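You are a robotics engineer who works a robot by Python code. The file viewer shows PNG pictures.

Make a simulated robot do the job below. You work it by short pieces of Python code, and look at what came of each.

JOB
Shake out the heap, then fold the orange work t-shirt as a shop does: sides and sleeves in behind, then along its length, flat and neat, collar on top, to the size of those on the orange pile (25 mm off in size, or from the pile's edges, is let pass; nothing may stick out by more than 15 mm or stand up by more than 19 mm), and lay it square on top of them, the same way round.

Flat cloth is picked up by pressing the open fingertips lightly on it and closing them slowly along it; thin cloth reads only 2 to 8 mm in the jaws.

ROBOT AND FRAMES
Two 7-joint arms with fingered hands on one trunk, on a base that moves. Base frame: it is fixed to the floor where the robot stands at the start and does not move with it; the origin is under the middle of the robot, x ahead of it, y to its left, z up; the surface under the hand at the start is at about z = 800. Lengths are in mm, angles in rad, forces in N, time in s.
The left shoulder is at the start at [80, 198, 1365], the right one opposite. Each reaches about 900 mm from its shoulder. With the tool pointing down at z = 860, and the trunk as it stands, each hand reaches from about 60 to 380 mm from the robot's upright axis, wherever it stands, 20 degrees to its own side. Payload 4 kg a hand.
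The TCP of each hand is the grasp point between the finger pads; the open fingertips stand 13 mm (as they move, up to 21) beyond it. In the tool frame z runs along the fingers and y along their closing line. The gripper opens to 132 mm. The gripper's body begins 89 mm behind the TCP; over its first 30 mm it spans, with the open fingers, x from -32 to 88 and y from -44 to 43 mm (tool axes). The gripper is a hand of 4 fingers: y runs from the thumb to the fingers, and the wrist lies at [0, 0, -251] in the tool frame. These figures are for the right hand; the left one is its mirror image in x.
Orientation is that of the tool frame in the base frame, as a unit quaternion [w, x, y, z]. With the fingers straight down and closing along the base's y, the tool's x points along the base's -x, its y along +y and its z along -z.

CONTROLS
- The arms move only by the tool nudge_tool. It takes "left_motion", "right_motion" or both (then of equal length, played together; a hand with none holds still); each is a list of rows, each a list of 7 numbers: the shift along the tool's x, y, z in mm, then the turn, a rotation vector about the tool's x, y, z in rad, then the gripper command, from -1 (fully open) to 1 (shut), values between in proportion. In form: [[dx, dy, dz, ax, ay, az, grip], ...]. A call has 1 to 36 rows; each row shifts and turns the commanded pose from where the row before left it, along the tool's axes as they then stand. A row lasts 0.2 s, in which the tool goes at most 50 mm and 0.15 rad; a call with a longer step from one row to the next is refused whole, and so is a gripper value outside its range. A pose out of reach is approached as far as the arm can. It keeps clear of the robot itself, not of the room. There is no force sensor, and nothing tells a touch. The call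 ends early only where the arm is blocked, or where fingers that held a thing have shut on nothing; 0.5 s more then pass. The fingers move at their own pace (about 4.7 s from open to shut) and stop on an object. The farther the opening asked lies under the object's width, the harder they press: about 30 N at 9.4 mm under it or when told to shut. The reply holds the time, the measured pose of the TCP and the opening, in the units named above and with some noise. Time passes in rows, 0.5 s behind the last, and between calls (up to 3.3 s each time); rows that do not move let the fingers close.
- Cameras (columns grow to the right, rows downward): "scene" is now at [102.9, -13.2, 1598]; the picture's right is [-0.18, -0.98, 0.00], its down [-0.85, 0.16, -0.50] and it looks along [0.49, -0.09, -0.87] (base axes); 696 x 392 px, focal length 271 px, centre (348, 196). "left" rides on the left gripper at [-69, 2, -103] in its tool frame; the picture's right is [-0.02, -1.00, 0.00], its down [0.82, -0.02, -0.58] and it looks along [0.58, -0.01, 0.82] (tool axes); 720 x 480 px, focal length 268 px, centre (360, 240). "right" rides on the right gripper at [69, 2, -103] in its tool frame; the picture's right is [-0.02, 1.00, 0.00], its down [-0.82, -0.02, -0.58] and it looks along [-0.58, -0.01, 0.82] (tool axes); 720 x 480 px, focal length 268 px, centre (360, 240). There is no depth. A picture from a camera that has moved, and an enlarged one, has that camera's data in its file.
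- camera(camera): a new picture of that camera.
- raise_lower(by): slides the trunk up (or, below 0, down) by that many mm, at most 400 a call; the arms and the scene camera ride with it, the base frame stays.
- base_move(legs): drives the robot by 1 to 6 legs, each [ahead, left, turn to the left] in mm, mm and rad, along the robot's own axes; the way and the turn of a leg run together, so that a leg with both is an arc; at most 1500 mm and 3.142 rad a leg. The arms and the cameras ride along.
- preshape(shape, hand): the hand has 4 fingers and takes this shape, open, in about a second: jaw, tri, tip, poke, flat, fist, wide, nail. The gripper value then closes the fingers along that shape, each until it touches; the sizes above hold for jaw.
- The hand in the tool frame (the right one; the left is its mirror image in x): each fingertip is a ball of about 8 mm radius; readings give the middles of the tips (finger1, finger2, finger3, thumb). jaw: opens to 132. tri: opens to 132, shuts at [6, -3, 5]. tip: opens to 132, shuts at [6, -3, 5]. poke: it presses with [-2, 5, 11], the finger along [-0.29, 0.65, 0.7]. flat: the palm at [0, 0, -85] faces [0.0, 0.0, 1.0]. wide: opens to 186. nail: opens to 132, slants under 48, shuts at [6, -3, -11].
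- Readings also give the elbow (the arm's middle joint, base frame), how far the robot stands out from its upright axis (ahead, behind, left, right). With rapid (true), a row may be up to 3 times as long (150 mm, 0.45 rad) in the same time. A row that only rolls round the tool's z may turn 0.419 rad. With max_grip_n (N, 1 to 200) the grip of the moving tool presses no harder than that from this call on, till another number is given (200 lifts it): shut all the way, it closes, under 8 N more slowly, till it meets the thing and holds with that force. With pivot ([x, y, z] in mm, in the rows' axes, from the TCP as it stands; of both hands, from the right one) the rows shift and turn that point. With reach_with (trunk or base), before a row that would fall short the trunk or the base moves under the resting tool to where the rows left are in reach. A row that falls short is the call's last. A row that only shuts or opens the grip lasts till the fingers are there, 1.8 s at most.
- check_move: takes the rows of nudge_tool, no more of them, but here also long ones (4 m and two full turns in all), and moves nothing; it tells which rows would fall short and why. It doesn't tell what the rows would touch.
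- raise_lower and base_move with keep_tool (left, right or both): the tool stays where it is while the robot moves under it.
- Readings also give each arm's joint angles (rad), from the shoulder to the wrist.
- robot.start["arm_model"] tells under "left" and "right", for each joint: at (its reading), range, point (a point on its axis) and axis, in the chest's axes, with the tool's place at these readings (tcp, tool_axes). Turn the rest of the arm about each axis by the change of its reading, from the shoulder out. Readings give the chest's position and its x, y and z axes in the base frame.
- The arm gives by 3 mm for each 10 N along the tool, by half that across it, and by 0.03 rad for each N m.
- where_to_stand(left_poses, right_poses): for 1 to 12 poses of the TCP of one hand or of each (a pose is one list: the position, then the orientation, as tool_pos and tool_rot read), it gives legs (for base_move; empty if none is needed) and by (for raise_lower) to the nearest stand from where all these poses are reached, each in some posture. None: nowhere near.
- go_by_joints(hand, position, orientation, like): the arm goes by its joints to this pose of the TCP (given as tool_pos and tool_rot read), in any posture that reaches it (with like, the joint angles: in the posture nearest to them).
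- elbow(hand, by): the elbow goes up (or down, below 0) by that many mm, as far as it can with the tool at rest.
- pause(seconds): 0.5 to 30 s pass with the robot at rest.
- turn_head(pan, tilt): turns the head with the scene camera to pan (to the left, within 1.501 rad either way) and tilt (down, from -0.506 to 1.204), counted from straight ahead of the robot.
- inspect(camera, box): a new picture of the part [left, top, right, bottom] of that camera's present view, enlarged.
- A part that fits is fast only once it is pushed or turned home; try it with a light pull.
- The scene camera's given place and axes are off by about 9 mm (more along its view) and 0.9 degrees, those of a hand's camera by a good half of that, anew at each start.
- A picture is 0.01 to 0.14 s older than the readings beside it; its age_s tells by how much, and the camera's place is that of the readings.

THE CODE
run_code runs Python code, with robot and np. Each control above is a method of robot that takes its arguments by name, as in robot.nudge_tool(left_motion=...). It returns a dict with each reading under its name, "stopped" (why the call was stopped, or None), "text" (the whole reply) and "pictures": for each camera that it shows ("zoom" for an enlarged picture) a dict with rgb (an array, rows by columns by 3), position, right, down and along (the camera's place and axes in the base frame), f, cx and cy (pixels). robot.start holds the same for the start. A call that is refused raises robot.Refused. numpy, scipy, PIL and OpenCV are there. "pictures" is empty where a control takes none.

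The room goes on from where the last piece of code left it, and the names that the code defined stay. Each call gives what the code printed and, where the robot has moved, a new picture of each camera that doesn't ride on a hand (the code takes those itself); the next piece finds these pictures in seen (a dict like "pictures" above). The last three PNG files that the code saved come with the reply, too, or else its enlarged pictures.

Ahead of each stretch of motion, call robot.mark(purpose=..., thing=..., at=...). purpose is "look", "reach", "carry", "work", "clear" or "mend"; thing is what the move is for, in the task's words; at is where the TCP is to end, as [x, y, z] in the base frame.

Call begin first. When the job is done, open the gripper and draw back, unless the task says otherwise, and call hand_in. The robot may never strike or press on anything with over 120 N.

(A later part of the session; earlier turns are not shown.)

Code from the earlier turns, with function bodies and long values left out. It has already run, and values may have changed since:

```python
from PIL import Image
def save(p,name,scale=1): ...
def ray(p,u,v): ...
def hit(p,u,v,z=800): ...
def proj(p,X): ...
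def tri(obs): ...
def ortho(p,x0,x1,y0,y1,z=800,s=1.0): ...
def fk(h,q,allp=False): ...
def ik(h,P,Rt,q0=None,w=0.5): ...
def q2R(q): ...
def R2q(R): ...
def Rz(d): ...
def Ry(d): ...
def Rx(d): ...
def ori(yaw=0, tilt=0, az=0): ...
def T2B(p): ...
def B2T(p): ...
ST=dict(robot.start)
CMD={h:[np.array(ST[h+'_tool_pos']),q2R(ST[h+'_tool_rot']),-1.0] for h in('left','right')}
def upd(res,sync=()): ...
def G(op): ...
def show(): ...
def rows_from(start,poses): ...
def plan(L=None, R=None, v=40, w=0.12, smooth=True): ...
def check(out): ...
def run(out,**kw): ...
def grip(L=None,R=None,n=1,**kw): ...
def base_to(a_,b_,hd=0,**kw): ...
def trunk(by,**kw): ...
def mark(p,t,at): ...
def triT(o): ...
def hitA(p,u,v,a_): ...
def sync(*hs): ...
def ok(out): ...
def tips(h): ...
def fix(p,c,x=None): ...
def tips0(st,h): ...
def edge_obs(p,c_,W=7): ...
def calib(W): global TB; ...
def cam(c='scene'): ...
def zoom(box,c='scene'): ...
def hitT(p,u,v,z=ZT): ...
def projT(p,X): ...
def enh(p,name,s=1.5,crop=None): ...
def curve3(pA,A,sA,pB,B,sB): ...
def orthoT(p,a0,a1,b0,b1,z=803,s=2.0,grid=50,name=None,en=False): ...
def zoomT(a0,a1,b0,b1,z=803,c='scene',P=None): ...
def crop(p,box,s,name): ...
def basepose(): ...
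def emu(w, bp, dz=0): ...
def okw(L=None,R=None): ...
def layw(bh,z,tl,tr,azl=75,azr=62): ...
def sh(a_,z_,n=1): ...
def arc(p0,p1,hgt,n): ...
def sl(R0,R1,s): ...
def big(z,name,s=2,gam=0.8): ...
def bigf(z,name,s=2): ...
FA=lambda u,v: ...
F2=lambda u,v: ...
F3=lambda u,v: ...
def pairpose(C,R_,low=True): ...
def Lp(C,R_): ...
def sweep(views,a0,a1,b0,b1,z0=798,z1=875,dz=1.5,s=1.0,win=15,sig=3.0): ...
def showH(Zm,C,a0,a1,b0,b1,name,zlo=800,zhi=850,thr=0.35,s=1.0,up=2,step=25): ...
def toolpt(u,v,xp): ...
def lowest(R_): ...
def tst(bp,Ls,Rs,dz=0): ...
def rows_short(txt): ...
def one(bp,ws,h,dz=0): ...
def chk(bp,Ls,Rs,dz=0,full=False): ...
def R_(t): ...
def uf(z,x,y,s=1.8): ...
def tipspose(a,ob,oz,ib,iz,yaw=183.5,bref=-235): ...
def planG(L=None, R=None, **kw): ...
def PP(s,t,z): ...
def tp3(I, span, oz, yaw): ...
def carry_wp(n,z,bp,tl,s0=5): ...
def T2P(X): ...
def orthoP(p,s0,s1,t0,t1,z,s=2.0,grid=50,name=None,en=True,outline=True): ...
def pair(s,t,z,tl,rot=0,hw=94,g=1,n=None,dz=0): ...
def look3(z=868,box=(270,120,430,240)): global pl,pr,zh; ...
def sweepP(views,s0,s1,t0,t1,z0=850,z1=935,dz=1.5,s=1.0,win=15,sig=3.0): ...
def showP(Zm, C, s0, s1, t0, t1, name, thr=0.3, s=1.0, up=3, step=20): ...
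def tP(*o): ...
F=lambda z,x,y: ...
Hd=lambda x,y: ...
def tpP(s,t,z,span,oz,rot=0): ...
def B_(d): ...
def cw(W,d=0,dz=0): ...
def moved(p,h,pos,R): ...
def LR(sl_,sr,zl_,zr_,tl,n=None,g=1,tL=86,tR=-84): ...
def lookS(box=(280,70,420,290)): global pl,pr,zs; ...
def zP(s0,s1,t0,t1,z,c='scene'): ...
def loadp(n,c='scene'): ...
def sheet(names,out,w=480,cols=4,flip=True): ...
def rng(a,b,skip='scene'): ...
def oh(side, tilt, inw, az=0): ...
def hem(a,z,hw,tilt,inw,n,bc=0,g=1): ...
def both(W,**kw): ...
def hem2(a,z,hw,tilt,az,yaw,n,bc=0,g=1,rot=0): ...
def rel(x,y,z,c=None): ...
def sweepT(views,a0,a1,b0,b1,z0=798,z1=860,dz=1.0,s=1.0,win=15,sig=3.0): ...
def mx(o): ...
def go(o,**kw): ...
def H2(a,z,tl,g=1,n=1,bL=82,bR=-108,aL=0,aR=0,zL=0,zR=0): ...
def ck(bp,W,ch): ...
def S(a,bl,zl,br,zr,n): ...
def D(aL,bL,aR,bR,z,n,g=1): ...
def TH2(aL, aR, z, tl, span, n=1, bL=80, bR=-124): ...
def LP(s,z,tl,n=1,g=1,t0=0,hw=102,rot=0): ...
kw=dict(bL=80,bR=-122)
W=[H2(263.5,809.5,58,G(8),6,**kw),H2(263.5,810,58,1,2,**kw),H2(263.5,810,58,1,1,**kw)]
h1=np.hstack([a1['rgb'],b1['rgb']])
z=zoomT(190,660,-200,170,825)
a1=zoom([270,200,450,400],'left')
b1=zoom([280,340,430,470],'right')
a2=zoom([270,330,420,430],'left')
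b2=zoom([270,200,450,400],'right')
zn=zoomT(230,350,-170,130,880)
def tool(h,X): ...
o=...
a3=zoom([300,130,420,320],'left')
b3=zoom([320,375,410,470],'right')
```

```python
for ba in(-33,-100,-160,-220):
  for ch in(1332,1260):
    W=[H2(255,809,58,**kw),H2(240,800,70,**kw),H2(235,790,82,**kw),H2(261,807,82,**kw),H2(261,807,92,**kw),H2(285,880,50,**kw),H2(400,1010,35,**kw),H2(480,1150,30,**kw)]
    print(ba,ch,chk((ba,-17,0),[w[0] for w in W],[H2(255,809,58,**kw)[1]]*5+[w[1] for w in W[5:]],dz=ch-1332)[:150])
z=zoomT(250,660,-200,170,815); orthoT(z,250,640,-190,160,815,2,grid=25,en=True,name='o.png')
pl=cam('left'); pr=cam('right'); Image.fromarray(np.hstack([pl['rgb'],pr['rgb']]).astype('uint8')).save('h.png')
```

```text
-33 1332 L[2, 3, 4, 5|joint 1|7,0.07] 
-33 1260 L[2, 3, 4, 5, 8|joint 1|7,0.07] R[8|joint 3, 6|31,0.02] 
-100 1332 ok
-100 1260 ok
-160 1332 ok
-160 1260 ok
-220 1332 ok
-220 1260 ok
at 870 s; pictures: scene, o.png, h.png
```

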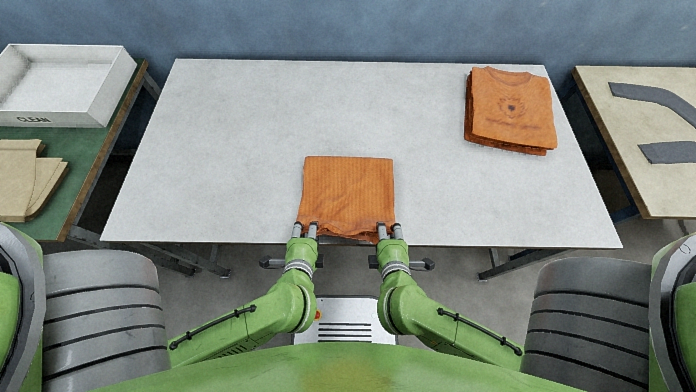

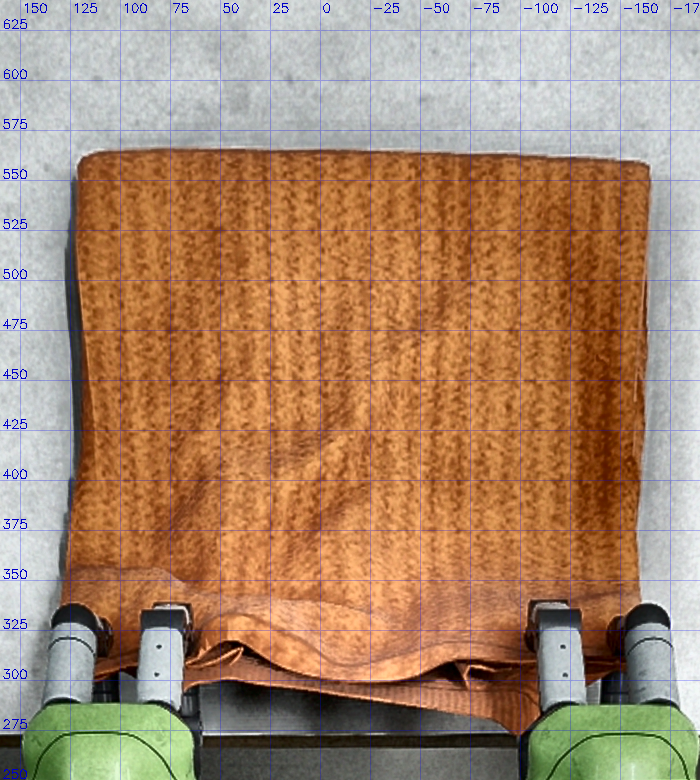

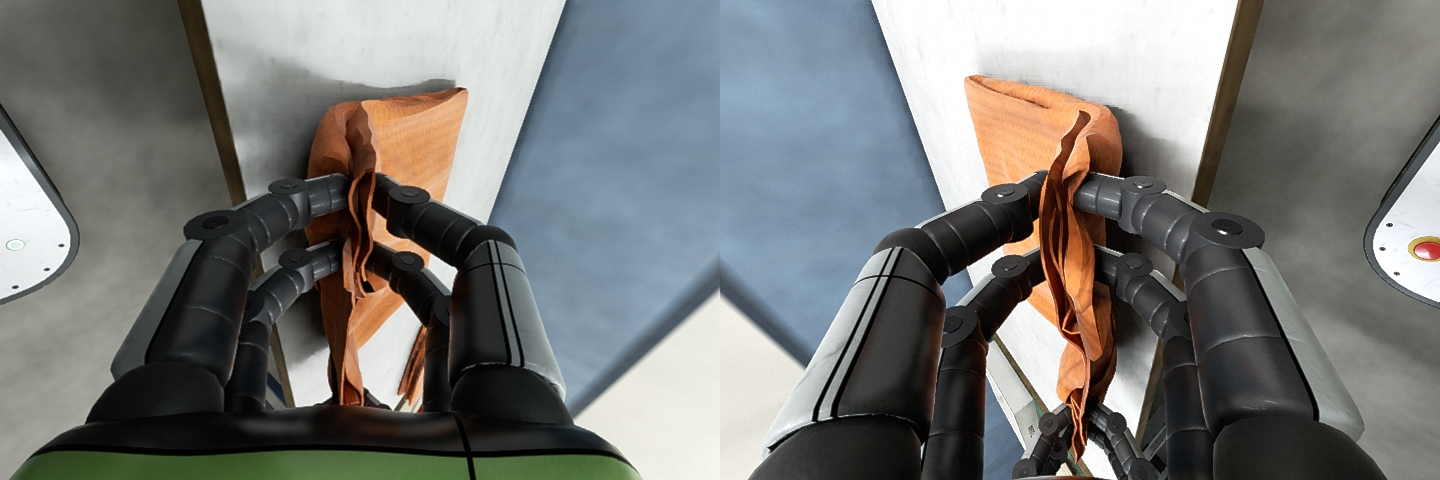

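```python
mark('mend','left shoulder of the folded t-shirt (regrip level)',[260,80,808])
base_to(-115,-18,0,keep_tool='both'); show()
for h in('left','right'): CMD[h][2]=1
kw=dict(bL=80,bR=-122)
o=both([H2(268,850,64,1,3,**kw),H2(255,818,78,1,3,**kw),H2(254,808,84,1,2,**kw)]); go(o)
a1=zoom([250,110,490,310],'left'); b1=zoom([280,340,430,470],'right')
Image.fromarray(np.hstack([a1['rgb'],b1['rgb']]).astype('uint8')).save('h.png')
z=zoomT(190,660,-200,170,805); orthoT(z,190,640,-190,160,815,2,grid=25,en=True,name='o.png')
```

```text
t 873.0 stopped None base T [-116.28  -20.8 ] hdg -0.2 chest z 1332.3
left T [287.85  80.31 880.1 ] cmd [287.85  80.31 880.1 ] z [ 0.76  0.   -0.65] y [-0.65 -0.   -0.76] open 10.1 q [-0.642, -0.742, 0.344, 2.094, 2.246, 1.196, 0.443] elb [-150.02  264.22 1040.  ]
right T [ 287.53 -121.6   880.4 ] cmd [ 287.53 -121.6   880.4 ] z [ 0.77 -0.   -0.64] y [-0.64 -0.   -0.77] open 11.5 q [-0.642, -0.742, 0.339, 2.1, 2.244, 1.192, 0.447] elb [-150.42 -305.07 1040.  ]
t 875.4 stopped None base T [-116.28  -20.8 ] hdg -0.2 chest z 1332.3
left T [253.83  79.71 808.5 ] cmd [254.  80. 808.] z [ 0.99 -0.   -0.11] y [-0.11  0.   -0.99] open 9.4 q [-1.201, -0.506, -0.045, 1.58, 1.061, 1.417, 1.707] elb [ -84.28  306.38 1024.  ]
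right T [ 253.76 -121.7   807.9 ] cmd [ 254. -122.  808.] z [ 0.99  0.   -0.11] y [-0.11  0.   -0.99] open 11.2 q [-1.199, -0.506, -0.051, 1.583, 1.063, 1.415, 1.71] elb [ -84.58 -347.66 1024.  ]
at 875 s; pictures: scene, h.png, o.png
```

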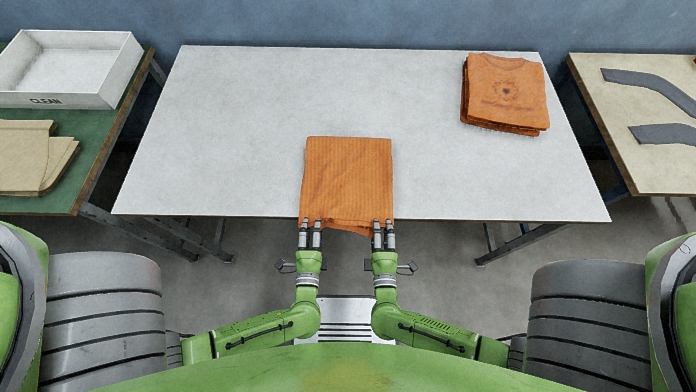

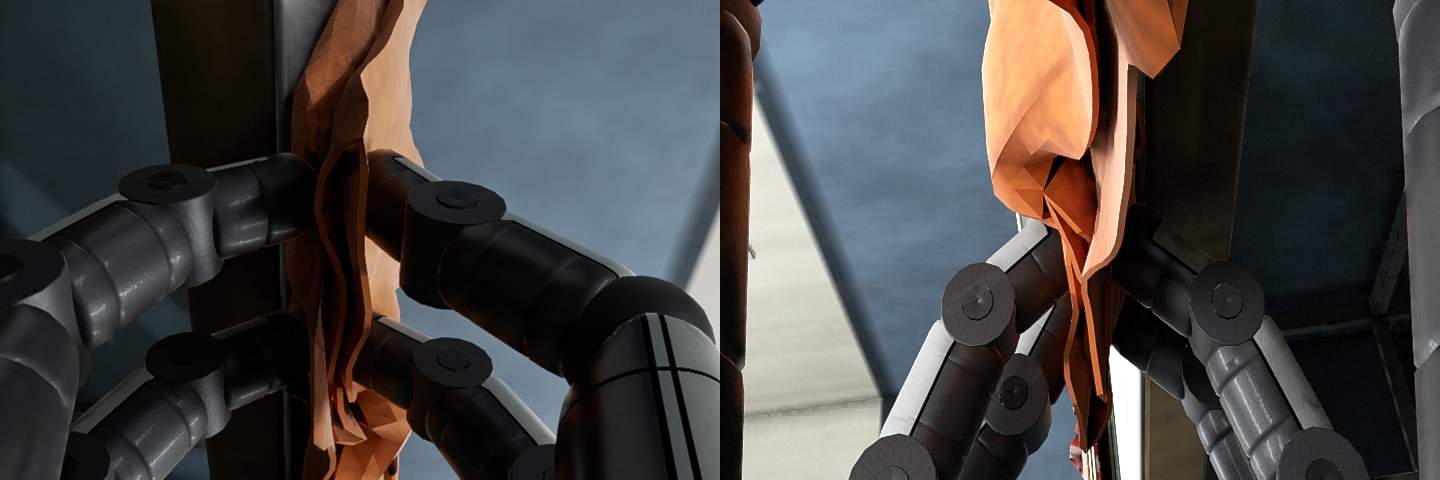

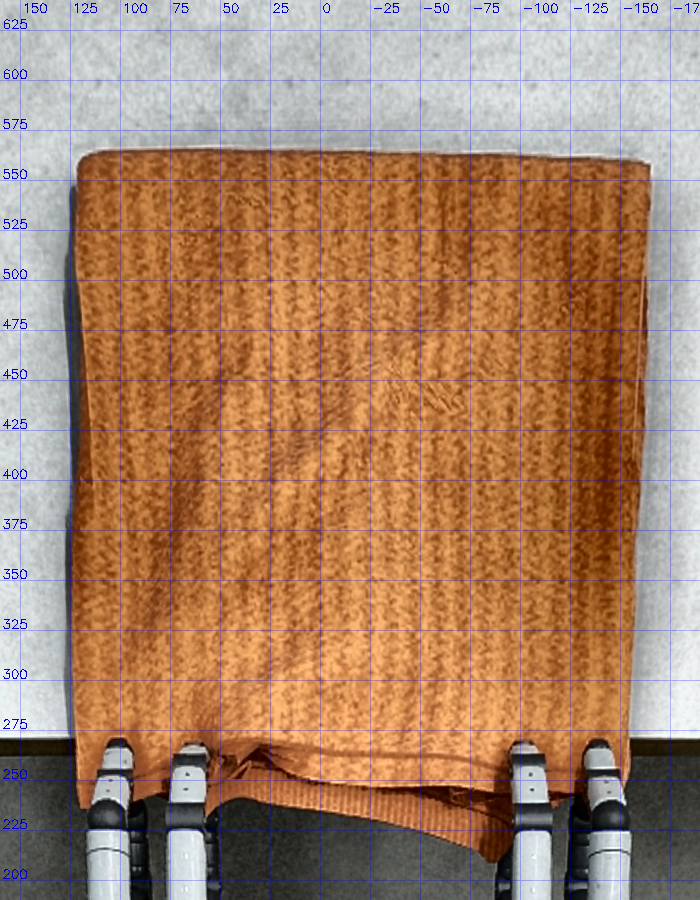

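```python
R84=ori(90,84,0)
CMD['left'][2]=G(9)
o=planG(L=[([254,80,819],R84,G(36),5),([246,80,821],R84,G(40),2),([238,80,816],R84,G(48),2),([236,80,808],R84,G(56),2)],smooth=False); go(o)
print(ST['left_fingertips'])
a1=zoom([230,90,530,350],'left'); b1=zoom([280,340,430,470],'right')
Image.fromarray(np.hstack([a1['rgb'],b1['rgb']]).astype('uint8')).resize((1800,600)).save('h.png')
zn=zoomT(190,340,-175,140,810); big(zn,'z.png',1.7)
```

```text
t 878.0 stopped None base T [-116.28  -20.8 ] hdg -0.2 chest z 1332.3
left T [236.11  80.37 807.9 ] cmd [236.  80. 808.] z [ 0.99 -0.   -0.11] y [-0.11  0.   -0.99] open 54.6 q [-1.37, -0.52, -0.044, 1.581, 1.079, 1.602, 1.635] elb [ -61.68  317.5  1026.  ]
right T [ 253.92 -121.85  807.7 ] cmd [ 254. -122.  808.] z [ 0.99  0.   -0.11] y [-0.11  0.   -0.99] open 11.2 q [-1.199, -0.508, -0.049, 1.583, 1.066, 1.415, 1.709] elb [ -84.58 -347.66 1024.  ]
[[-17.3, 35.1, 5.6], [18.1, 36.0, 4.8], [18.2, -35.9, 5.8], [-18.8, -35.6, 4.9]]
at 878 s; pictures: scene, h.png, z.png
```

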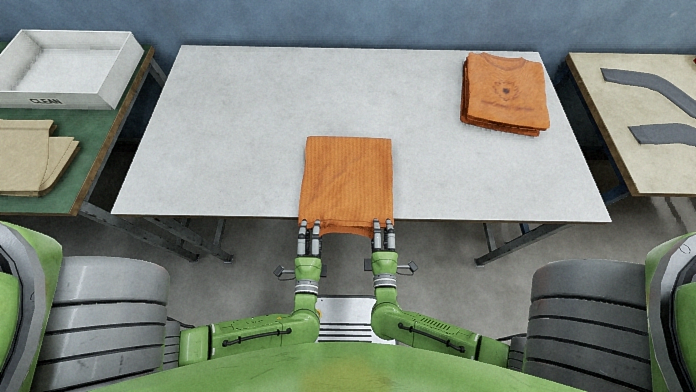

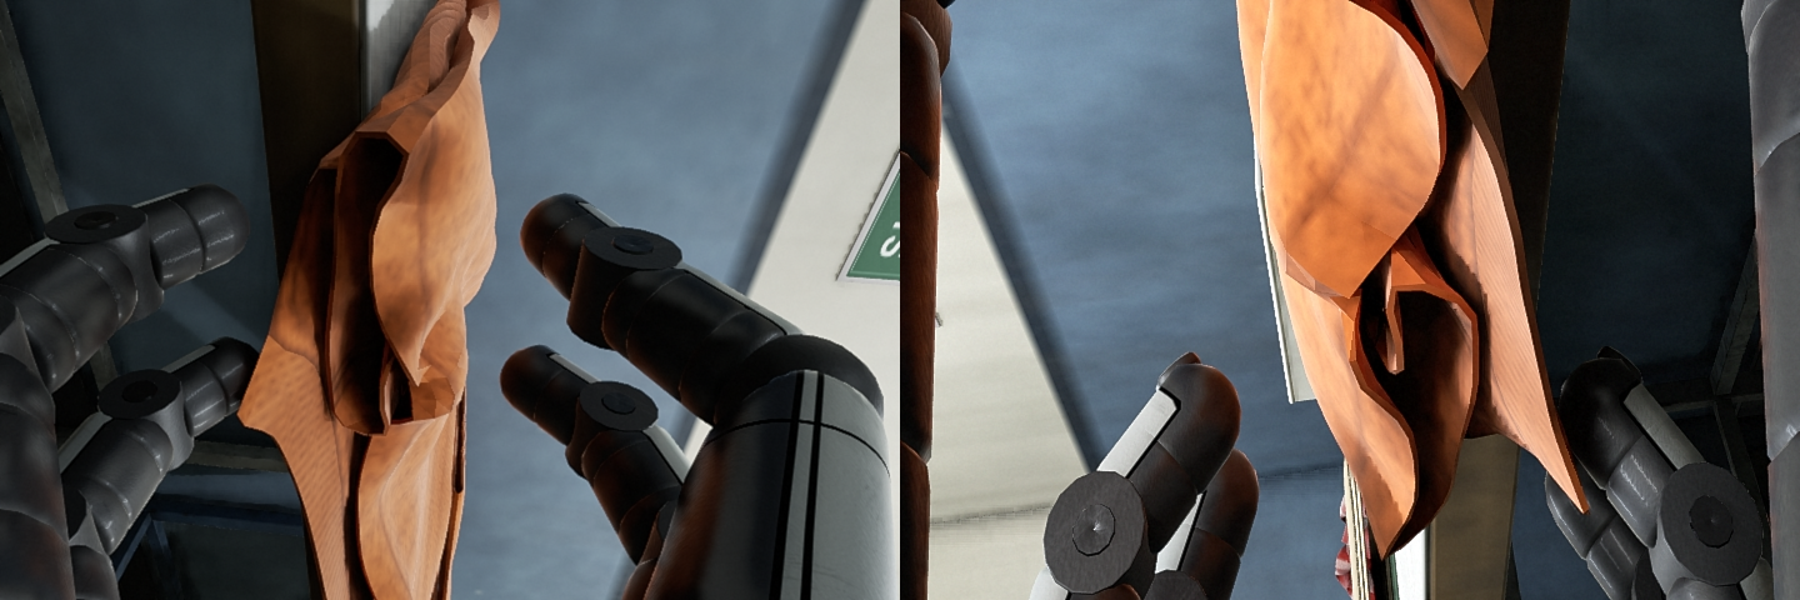

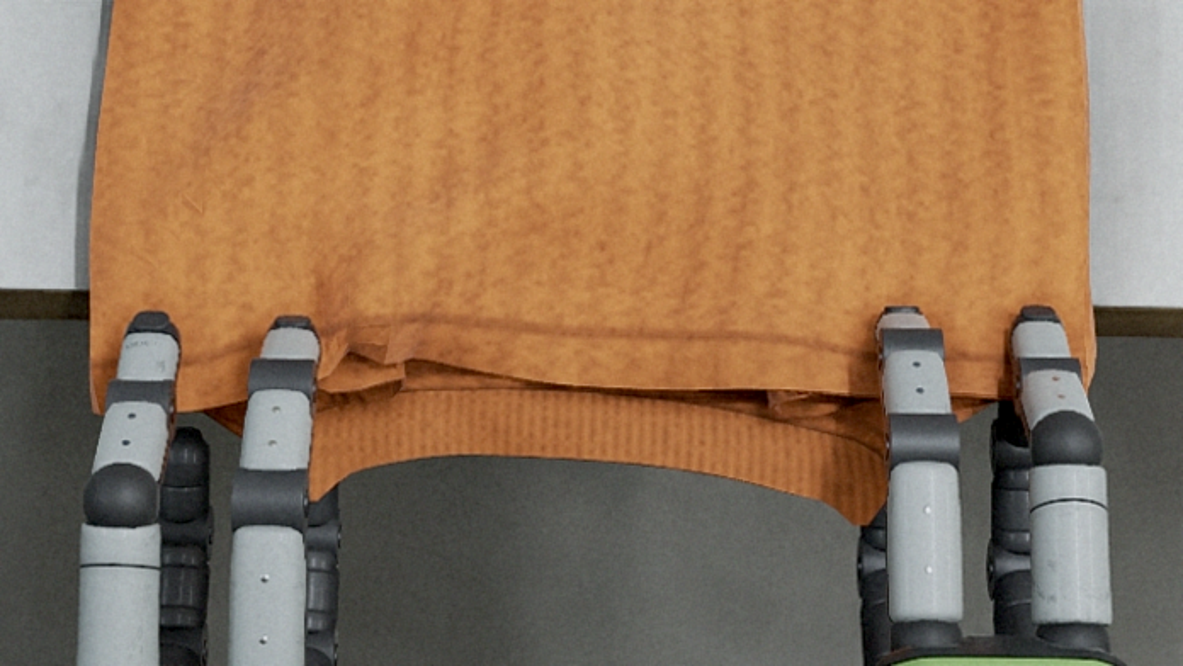

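```python
k=1.25
for nm,o in(('L collar tip',[(a1,240/k,418/k),(b1,686/k,512/k)]),('L hem corner',[(a1,375/k,134/k),(b1,490/k,555/k)]),('L hem corner s',[(a1,375/k,134/k),(zn,95/1.7,412/1.7)]),('neck',[(a1,272/k,330/k),(b1,606/k,433/k)]),('flap inner',[(a1,340/k,415/k),(b1,578/k,320/k)])):
    X,e=triT(o); print(nm,X.round(0),e)
b2=zoom([270,200,450,400],'right'); big(b2,'a.png',1.5); a4=zoom([290,90,420,230],'left'); big(a4,'b.png',1.8)
```

```text
L collar tip [223.  62. 780.] [0.6 0.6]
L hem corner [237. 120. 809.] [2.7 2.7]
L hem corner s [238. 120. 806.] [0.2 0.2]
neck [239.  75. 786.] [3.5 3.5]
flap inner [246.  44. 795.] [0.7 0.7]
at 878 s; pictures: a.png, b.png
```

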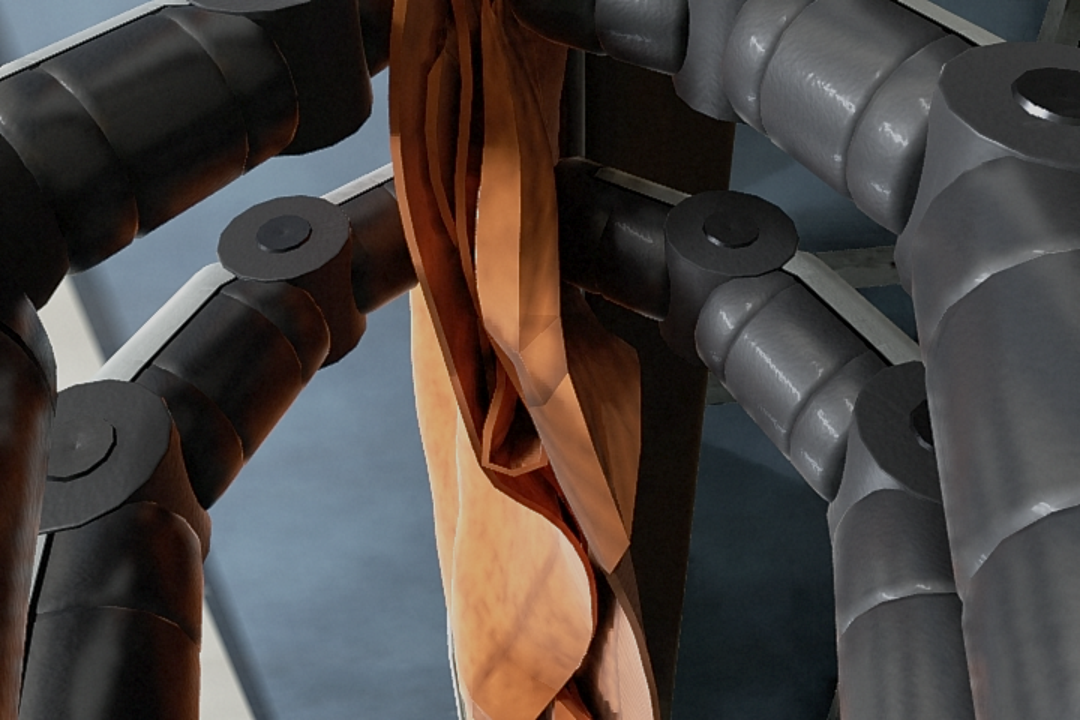

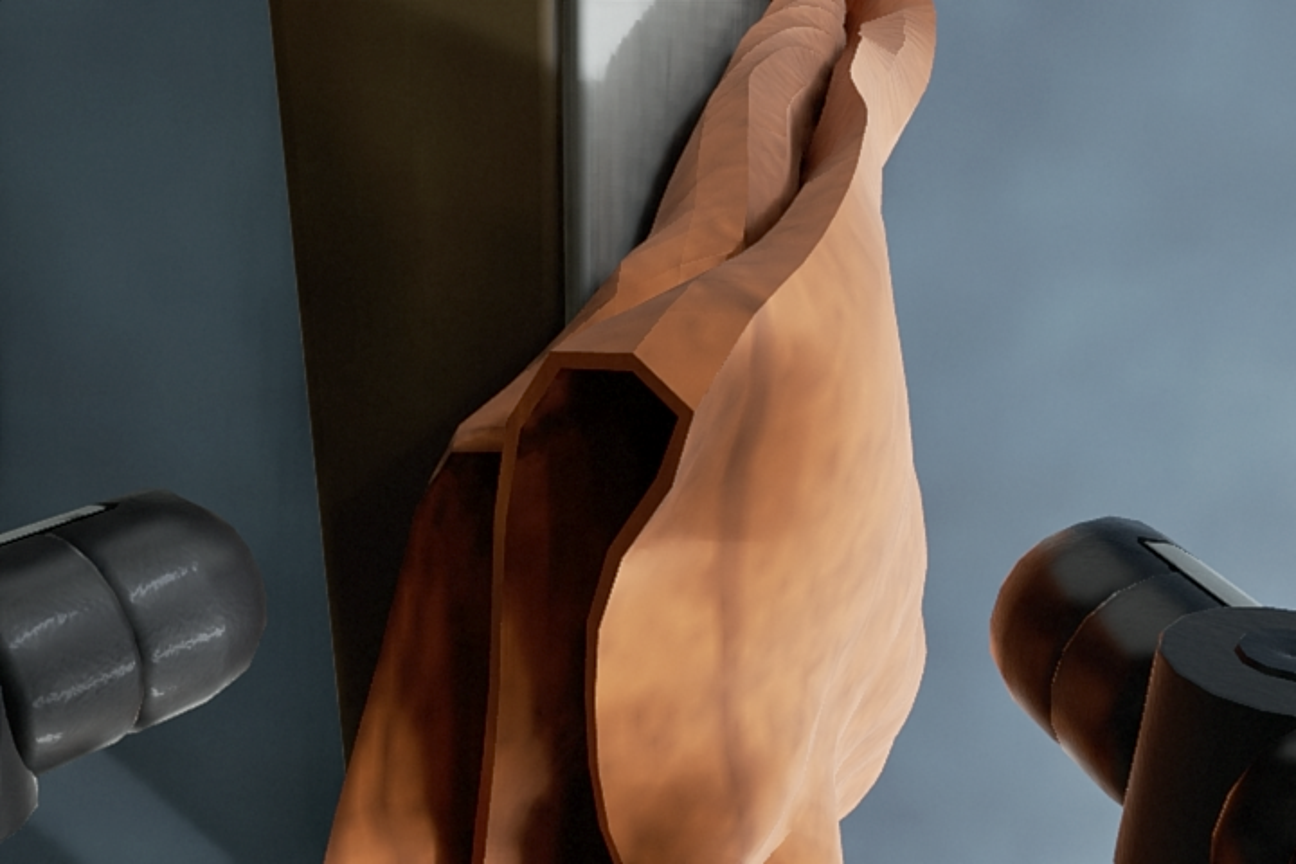

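```python
R90=ori(90,91,0)
o=planG(L=[([248,80,806],ori(90,88,0),G(56),2),([259.5,80,806],R90,G(56),2),([259.5,80,824],R90,G(47),4),([259.5,80,824],R90,G(47),1)],smooth=False); print(ok(o)); go(o)
a1=zoom([230,90,530,350],'left'); b1=zoom([280,340,430,470],'right'); h1=np.hstack([a1['rgb'],b1['rgb']])
print(ST['left_fingertips'])
Image.fromarray(h1.astype('uint8')).resize((1800,600)).save('h.png')
```

```text
(True, '')
t 879.9 stopped None base T [-116.28  -20.8 ] hdg -0.2 chest z 1332.3
left T [260.15  79.81 824.  ] cmd [259.5  80.  824. ] z [ 1.   -0.    0.02] y [ 0.02  0.   -1.  ] open 46.5 q [-1.159, -0.464, -0.061, 1.506, 0.89, 1.473, 1.778] elb [ -85.35  294.35 1019.  ]
right T [ 253.92 -121.85  807.7 ] cmd [ 254. -122.  808.] z [ 0.99  0.   -0.11] y [-0.11  0.   -0.99] open 11.2 q [-1.199, -0.506, -0.049, 1.583, 1.065, 1.415, 1.709] elb [ -84.58 -347.66 1024.  ]
[[-17.5, 31.1, 4.9], [17.8, 32.1, 5.5], [18.3, -32.6, 6.6], [-19.0, -31.2, 6.3]]
at 880 s; pictures: scene, h.png
```

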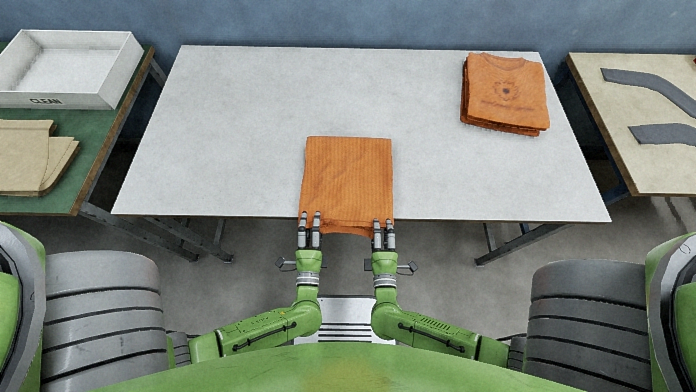

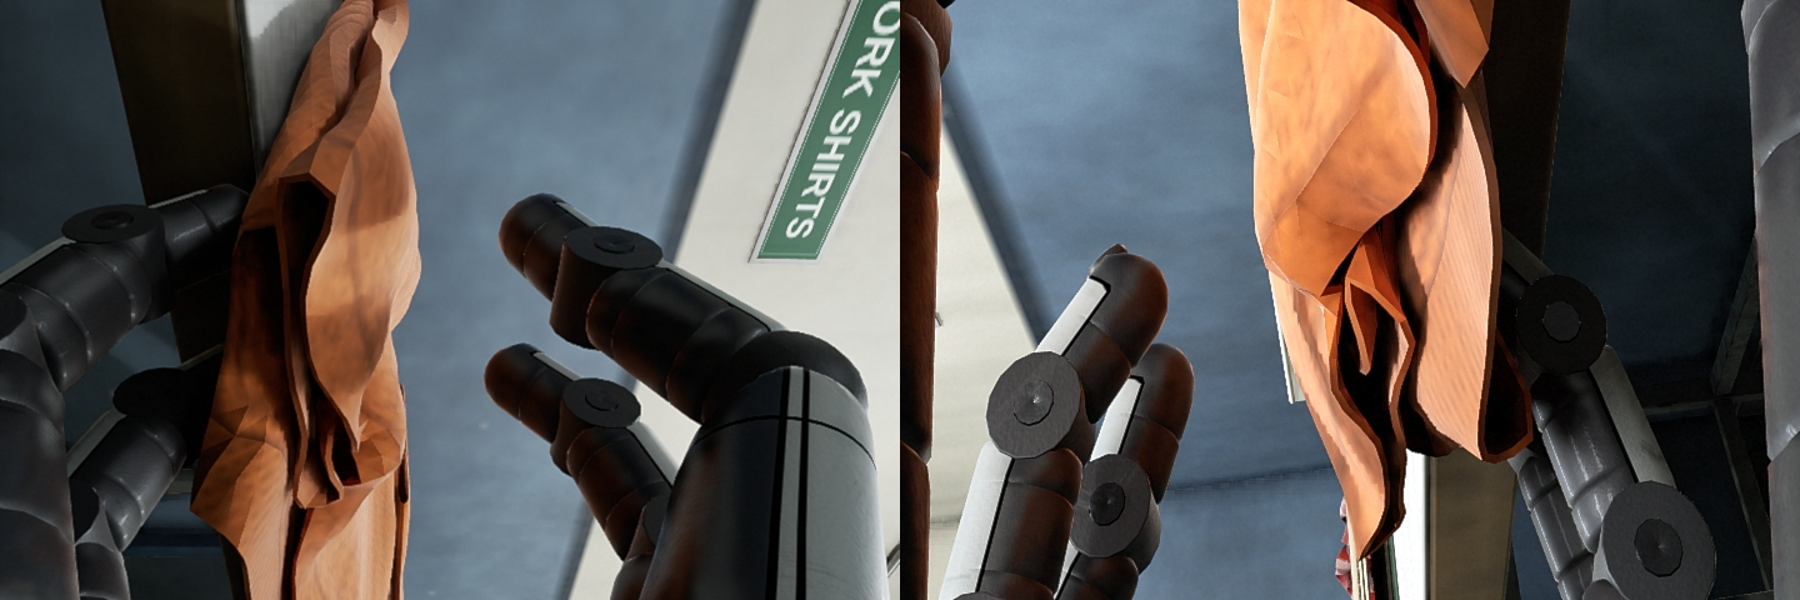

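```python
for nm,o in(('L collar tip',[(a1,192/k,507/k),(b1,632/k,440/k)]),('alt',[(a1,222/k,540/k),(b1,582/k,460/k)]),('L hem corner',[(a1,305/k,176/k),(b1,466/k,555/k)])):
    X,e=triT(o); print(nm,X.round(0),e)
b2=zoom([330,370,430,470],'right'); big(b2,'a.png',1.7); a4=zoom([250,200,400,380],'left'); big(a4,'b.png',1.8); zn=zoomT(190,300,-30,140,800); big(zn,'z.png',1.7)
```

```text
L collar tip [231.  55. 787.] [0.3 0.3]
alt [228.  50. 795.] [1.9 1.9]
L hem corner [237. 120. 815.] [1.9 1.9]
at 880 s; pictures: a.png, b.png, z.png
```

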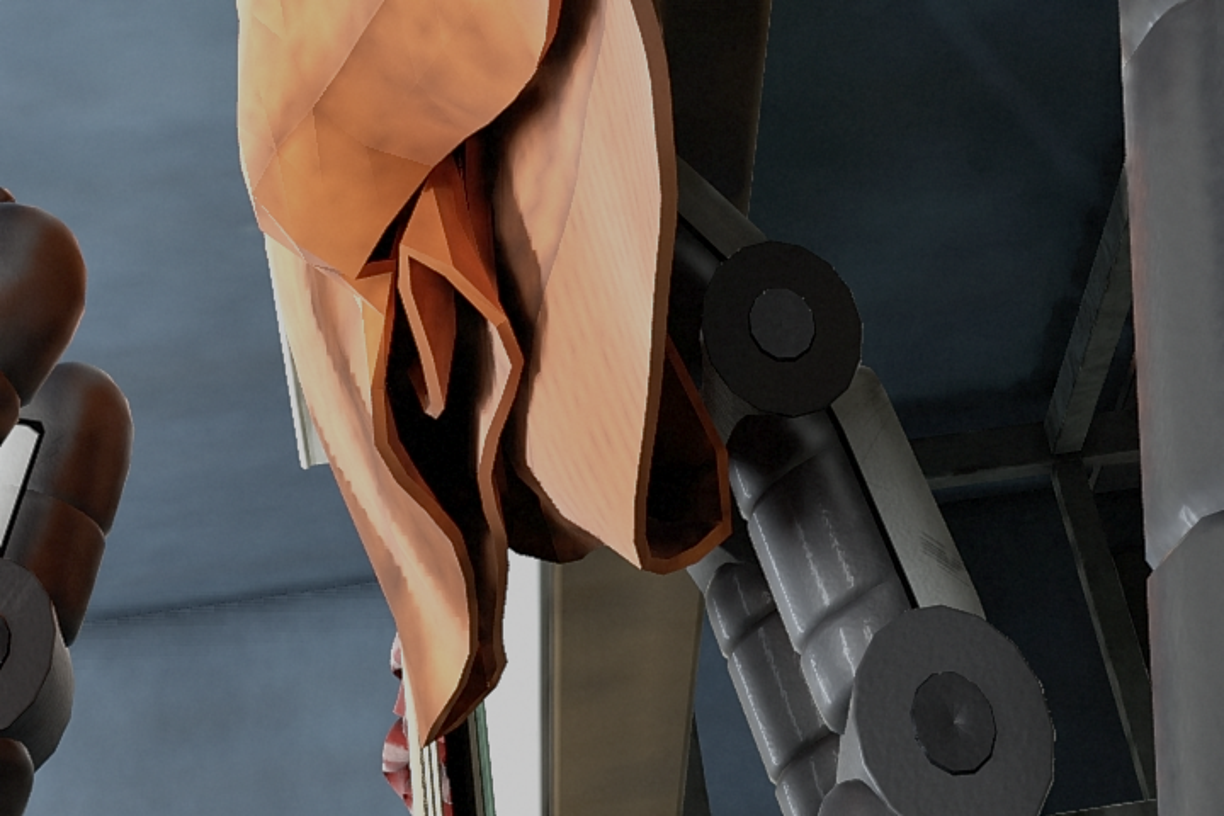

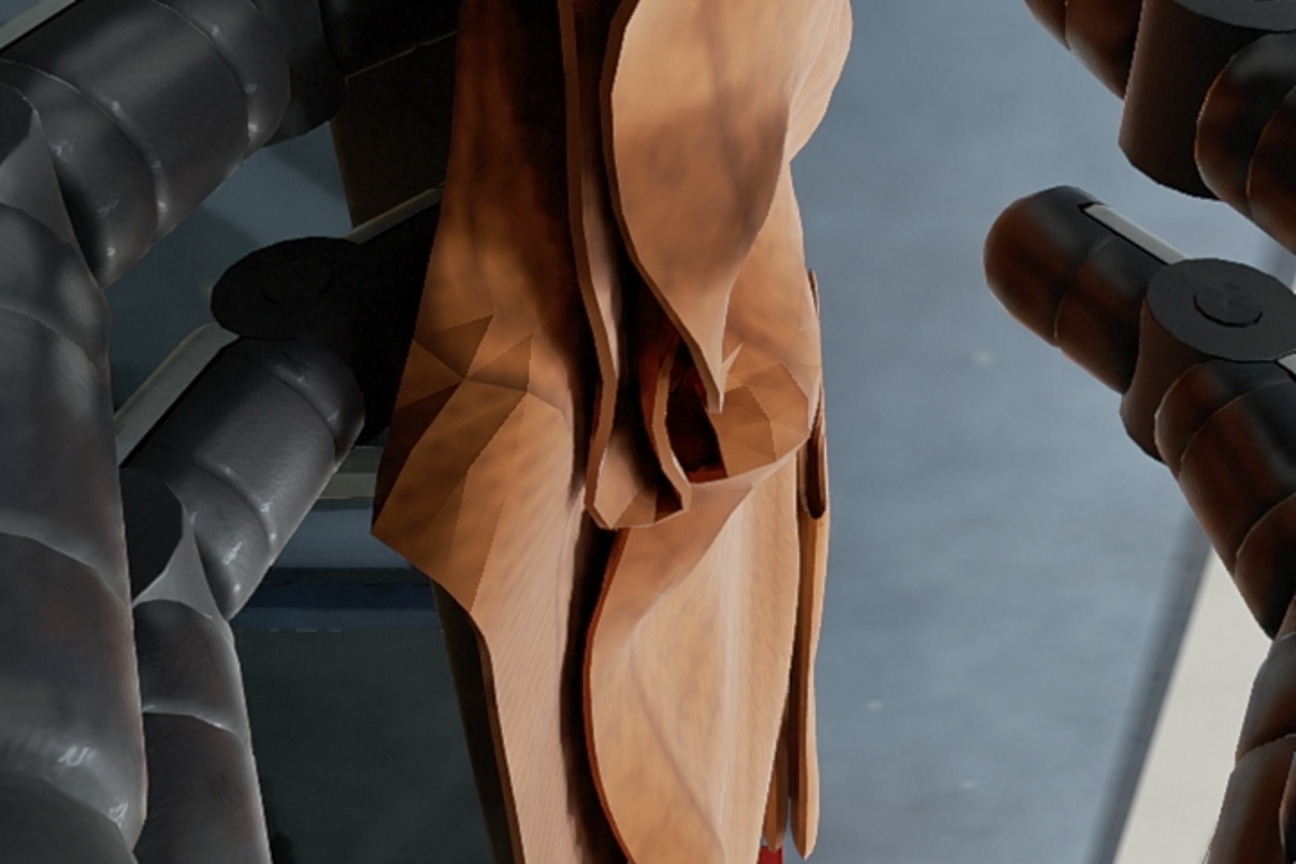

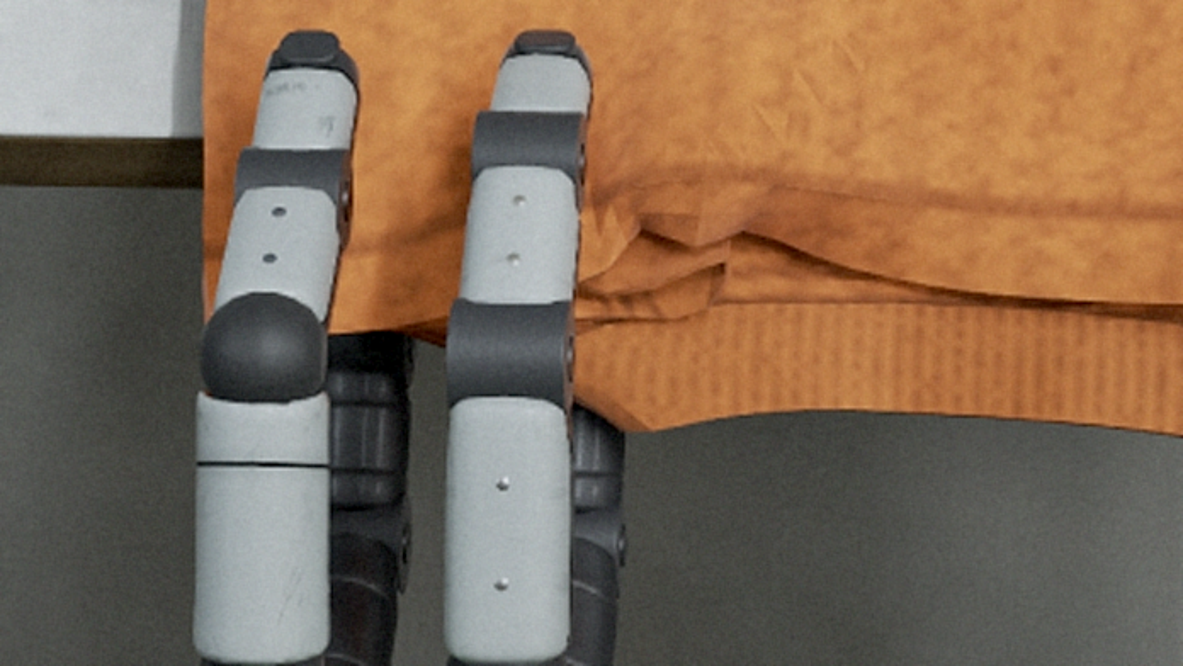

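```python
o=plan(L=[([257,80,806],R90,G(50),3),([259.5,80,806],R90,G(50),2)],smooth=False); go(o)
a0=zoom([230,90,530,350],'left'); b0=zoom([280,340,430,470],'right'); h0=np.hstack([a0['rgb'],b0['rgb']])
o=plan(L=[([257,80,825],R90,G(47),4)],smooth=False); go(o)
a1=zoom([230,90,530,350],'left'); b1=zoom([280,340,430,470],'right'); h1=np.hstack([a1['rgb'],b1['rgb']])
print(ST['left_fingertips'])
Image.fromarray(np.vstack([h0,h1]).astype('uint8')).resize((1800,1200)).save('h.png')
```

```text
t 881.3 stopped None base T [-116.28  -20.8 ] hdg -0.2 chest z 1332.3
left T [259.64  80.05 805.9 ] cmd [259.5  80.  806. ] z [ 1.   -0.    0.02] y [ 0.02  0.   -1.  ] open 50.8 q [-1.162, -0.415, -0.084, 1.421, 0.862, 1.497, 1.829] elb [ -79.49  283.69 1014.  ]
right T [ 253.86 -121.98  807.7 ] cmd [ 254. -122.  808.] z [ 0.99  0.   -0.11] y [-0.11  0.   -0.99] open 11.2 q [-1.199, -0.508, -0.049, 1.583, 1.066, 1.415, 1.709] elb [ -84.58 -347.66 1024.  ]
t 882.6 stopped None base T [-116.28  -20.8 ] hdg -0.2 chest z 1332.3
left T [257.94  79.77 825.1 ] cmd [257.  80. 825.] z [ 1.   -0.    0.02] y [ 0.02  0.   -1.  ] open 47.6 q [-1.178, -0.469, -0.056, 1.51, 0.895, 1.492, 1.765] elb [ -82.85  296.28 1019.  ]
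right T [ 253.92 -121.85  807.7 ] cmd [ 254. -122.  808.] z [ 0.99  0.   -0.11] y [-0.11  0.   -0.99] open 11.2 q [-1.199, -0.508, -0.049, 1.583, 1.065, 1.415, 1.709] elb [ -84.58 -347.66 1024.  ]
[[-17.7, 30.5, 5.3], [18.3, 30.6, 5.2], [17.9, -30.8, 5.8], [-19.6, -32.6, 4.9]]
at 883 s; pictures: scene, h.png
```

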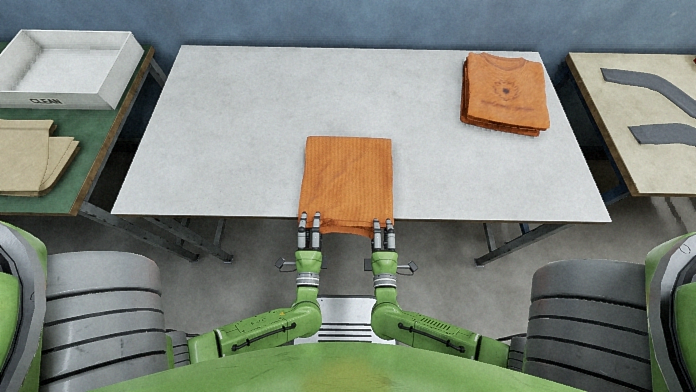

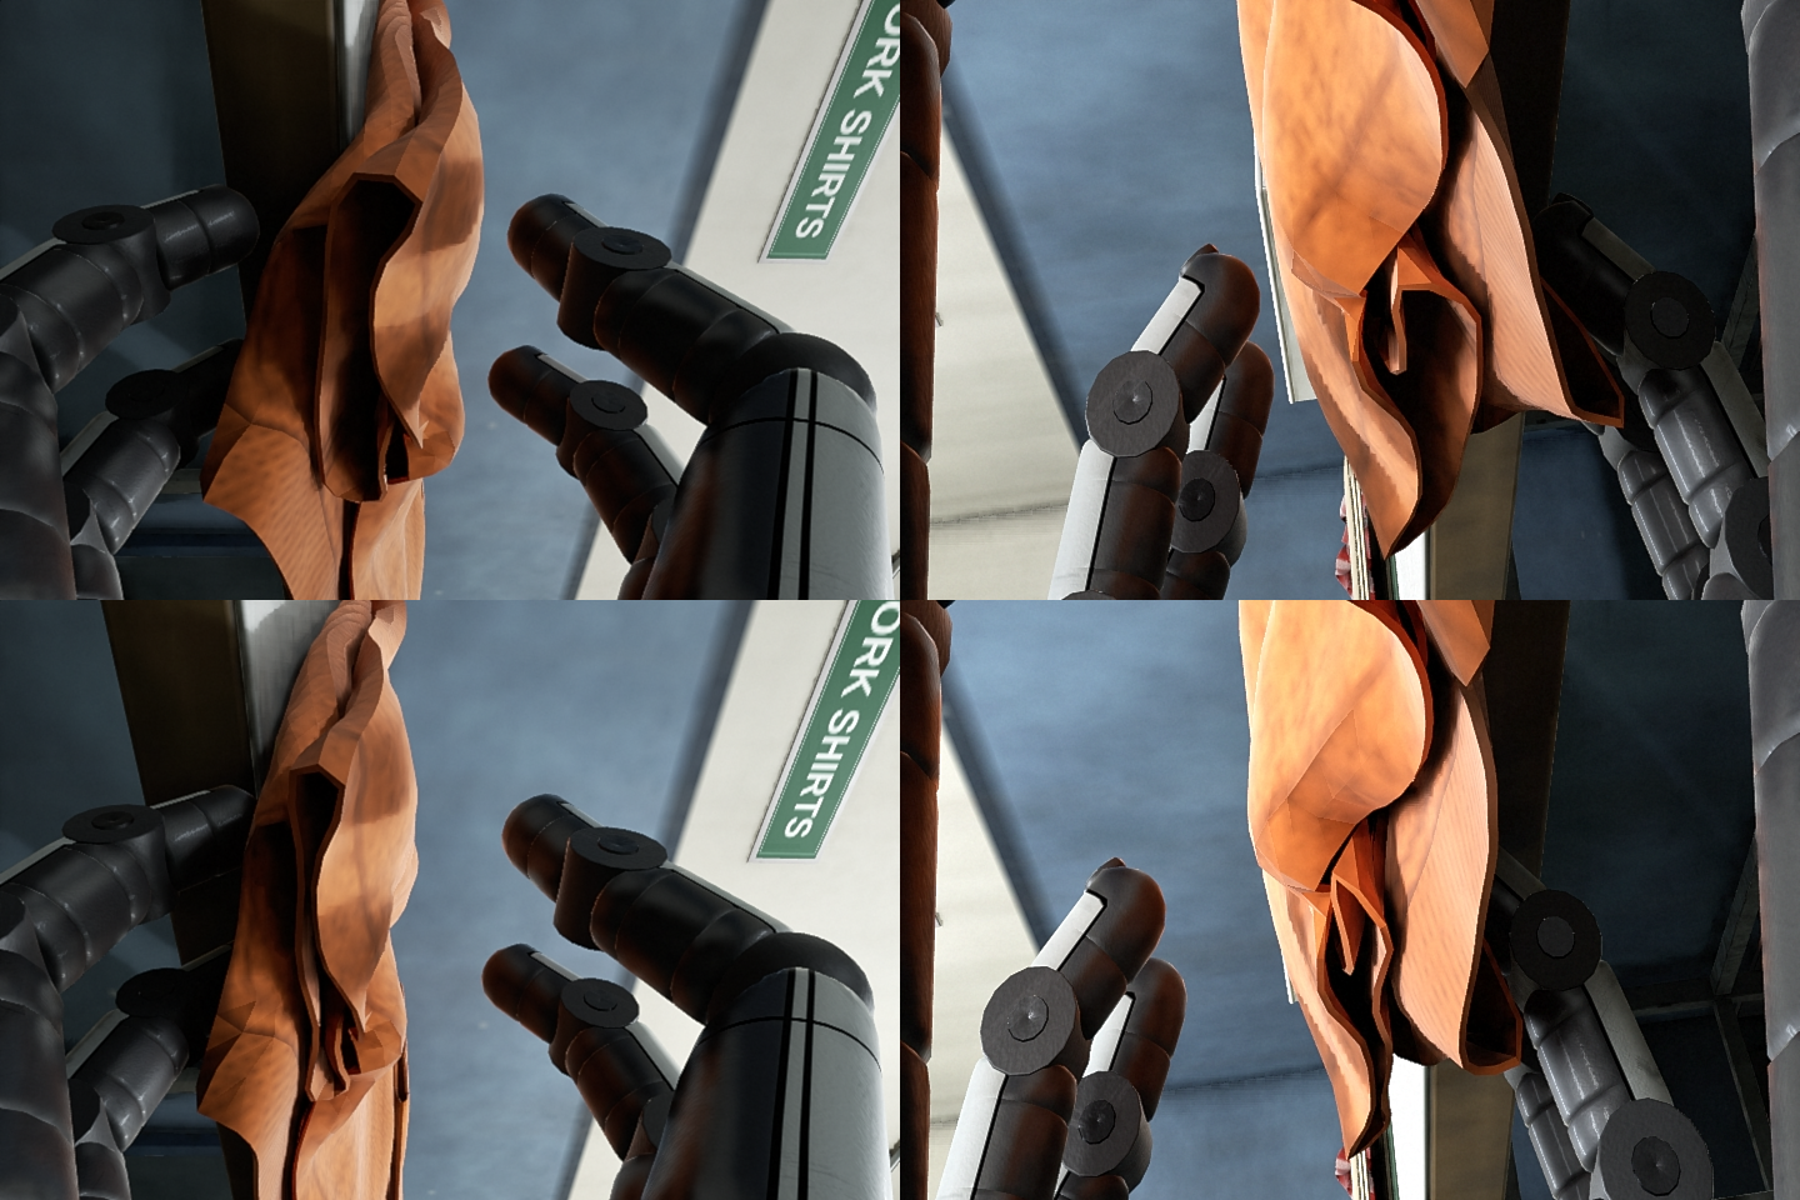

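```python
b2=zoom([330,400,410,470],'right'); big(b2,'a.png',1.7); a4=zoom([280,130,400,330],'left'); big(a4,'b.png',1.8)
for nm,o in(('L collar tip',[(a1,198/k,507/k),(b1,620/k,468/k)]),('sh corner',[(a1,255/k,226/k),(b1,530/k,462/k)]),('L hem corner',[(a1,315/k,168/k),(b1,452/k,558/k)])):
    X,e=triT(o); print(nm,X.round(0),e)
```

```text
L collar tip [228.  56. 790.] [0.2 0.2]
sh corner [247. 106. 803.] [0.3 0.3]
L hem corner [237. 120. 817.] [2.1 2.1]
at 883 s; pictures: a.png, b.png
```

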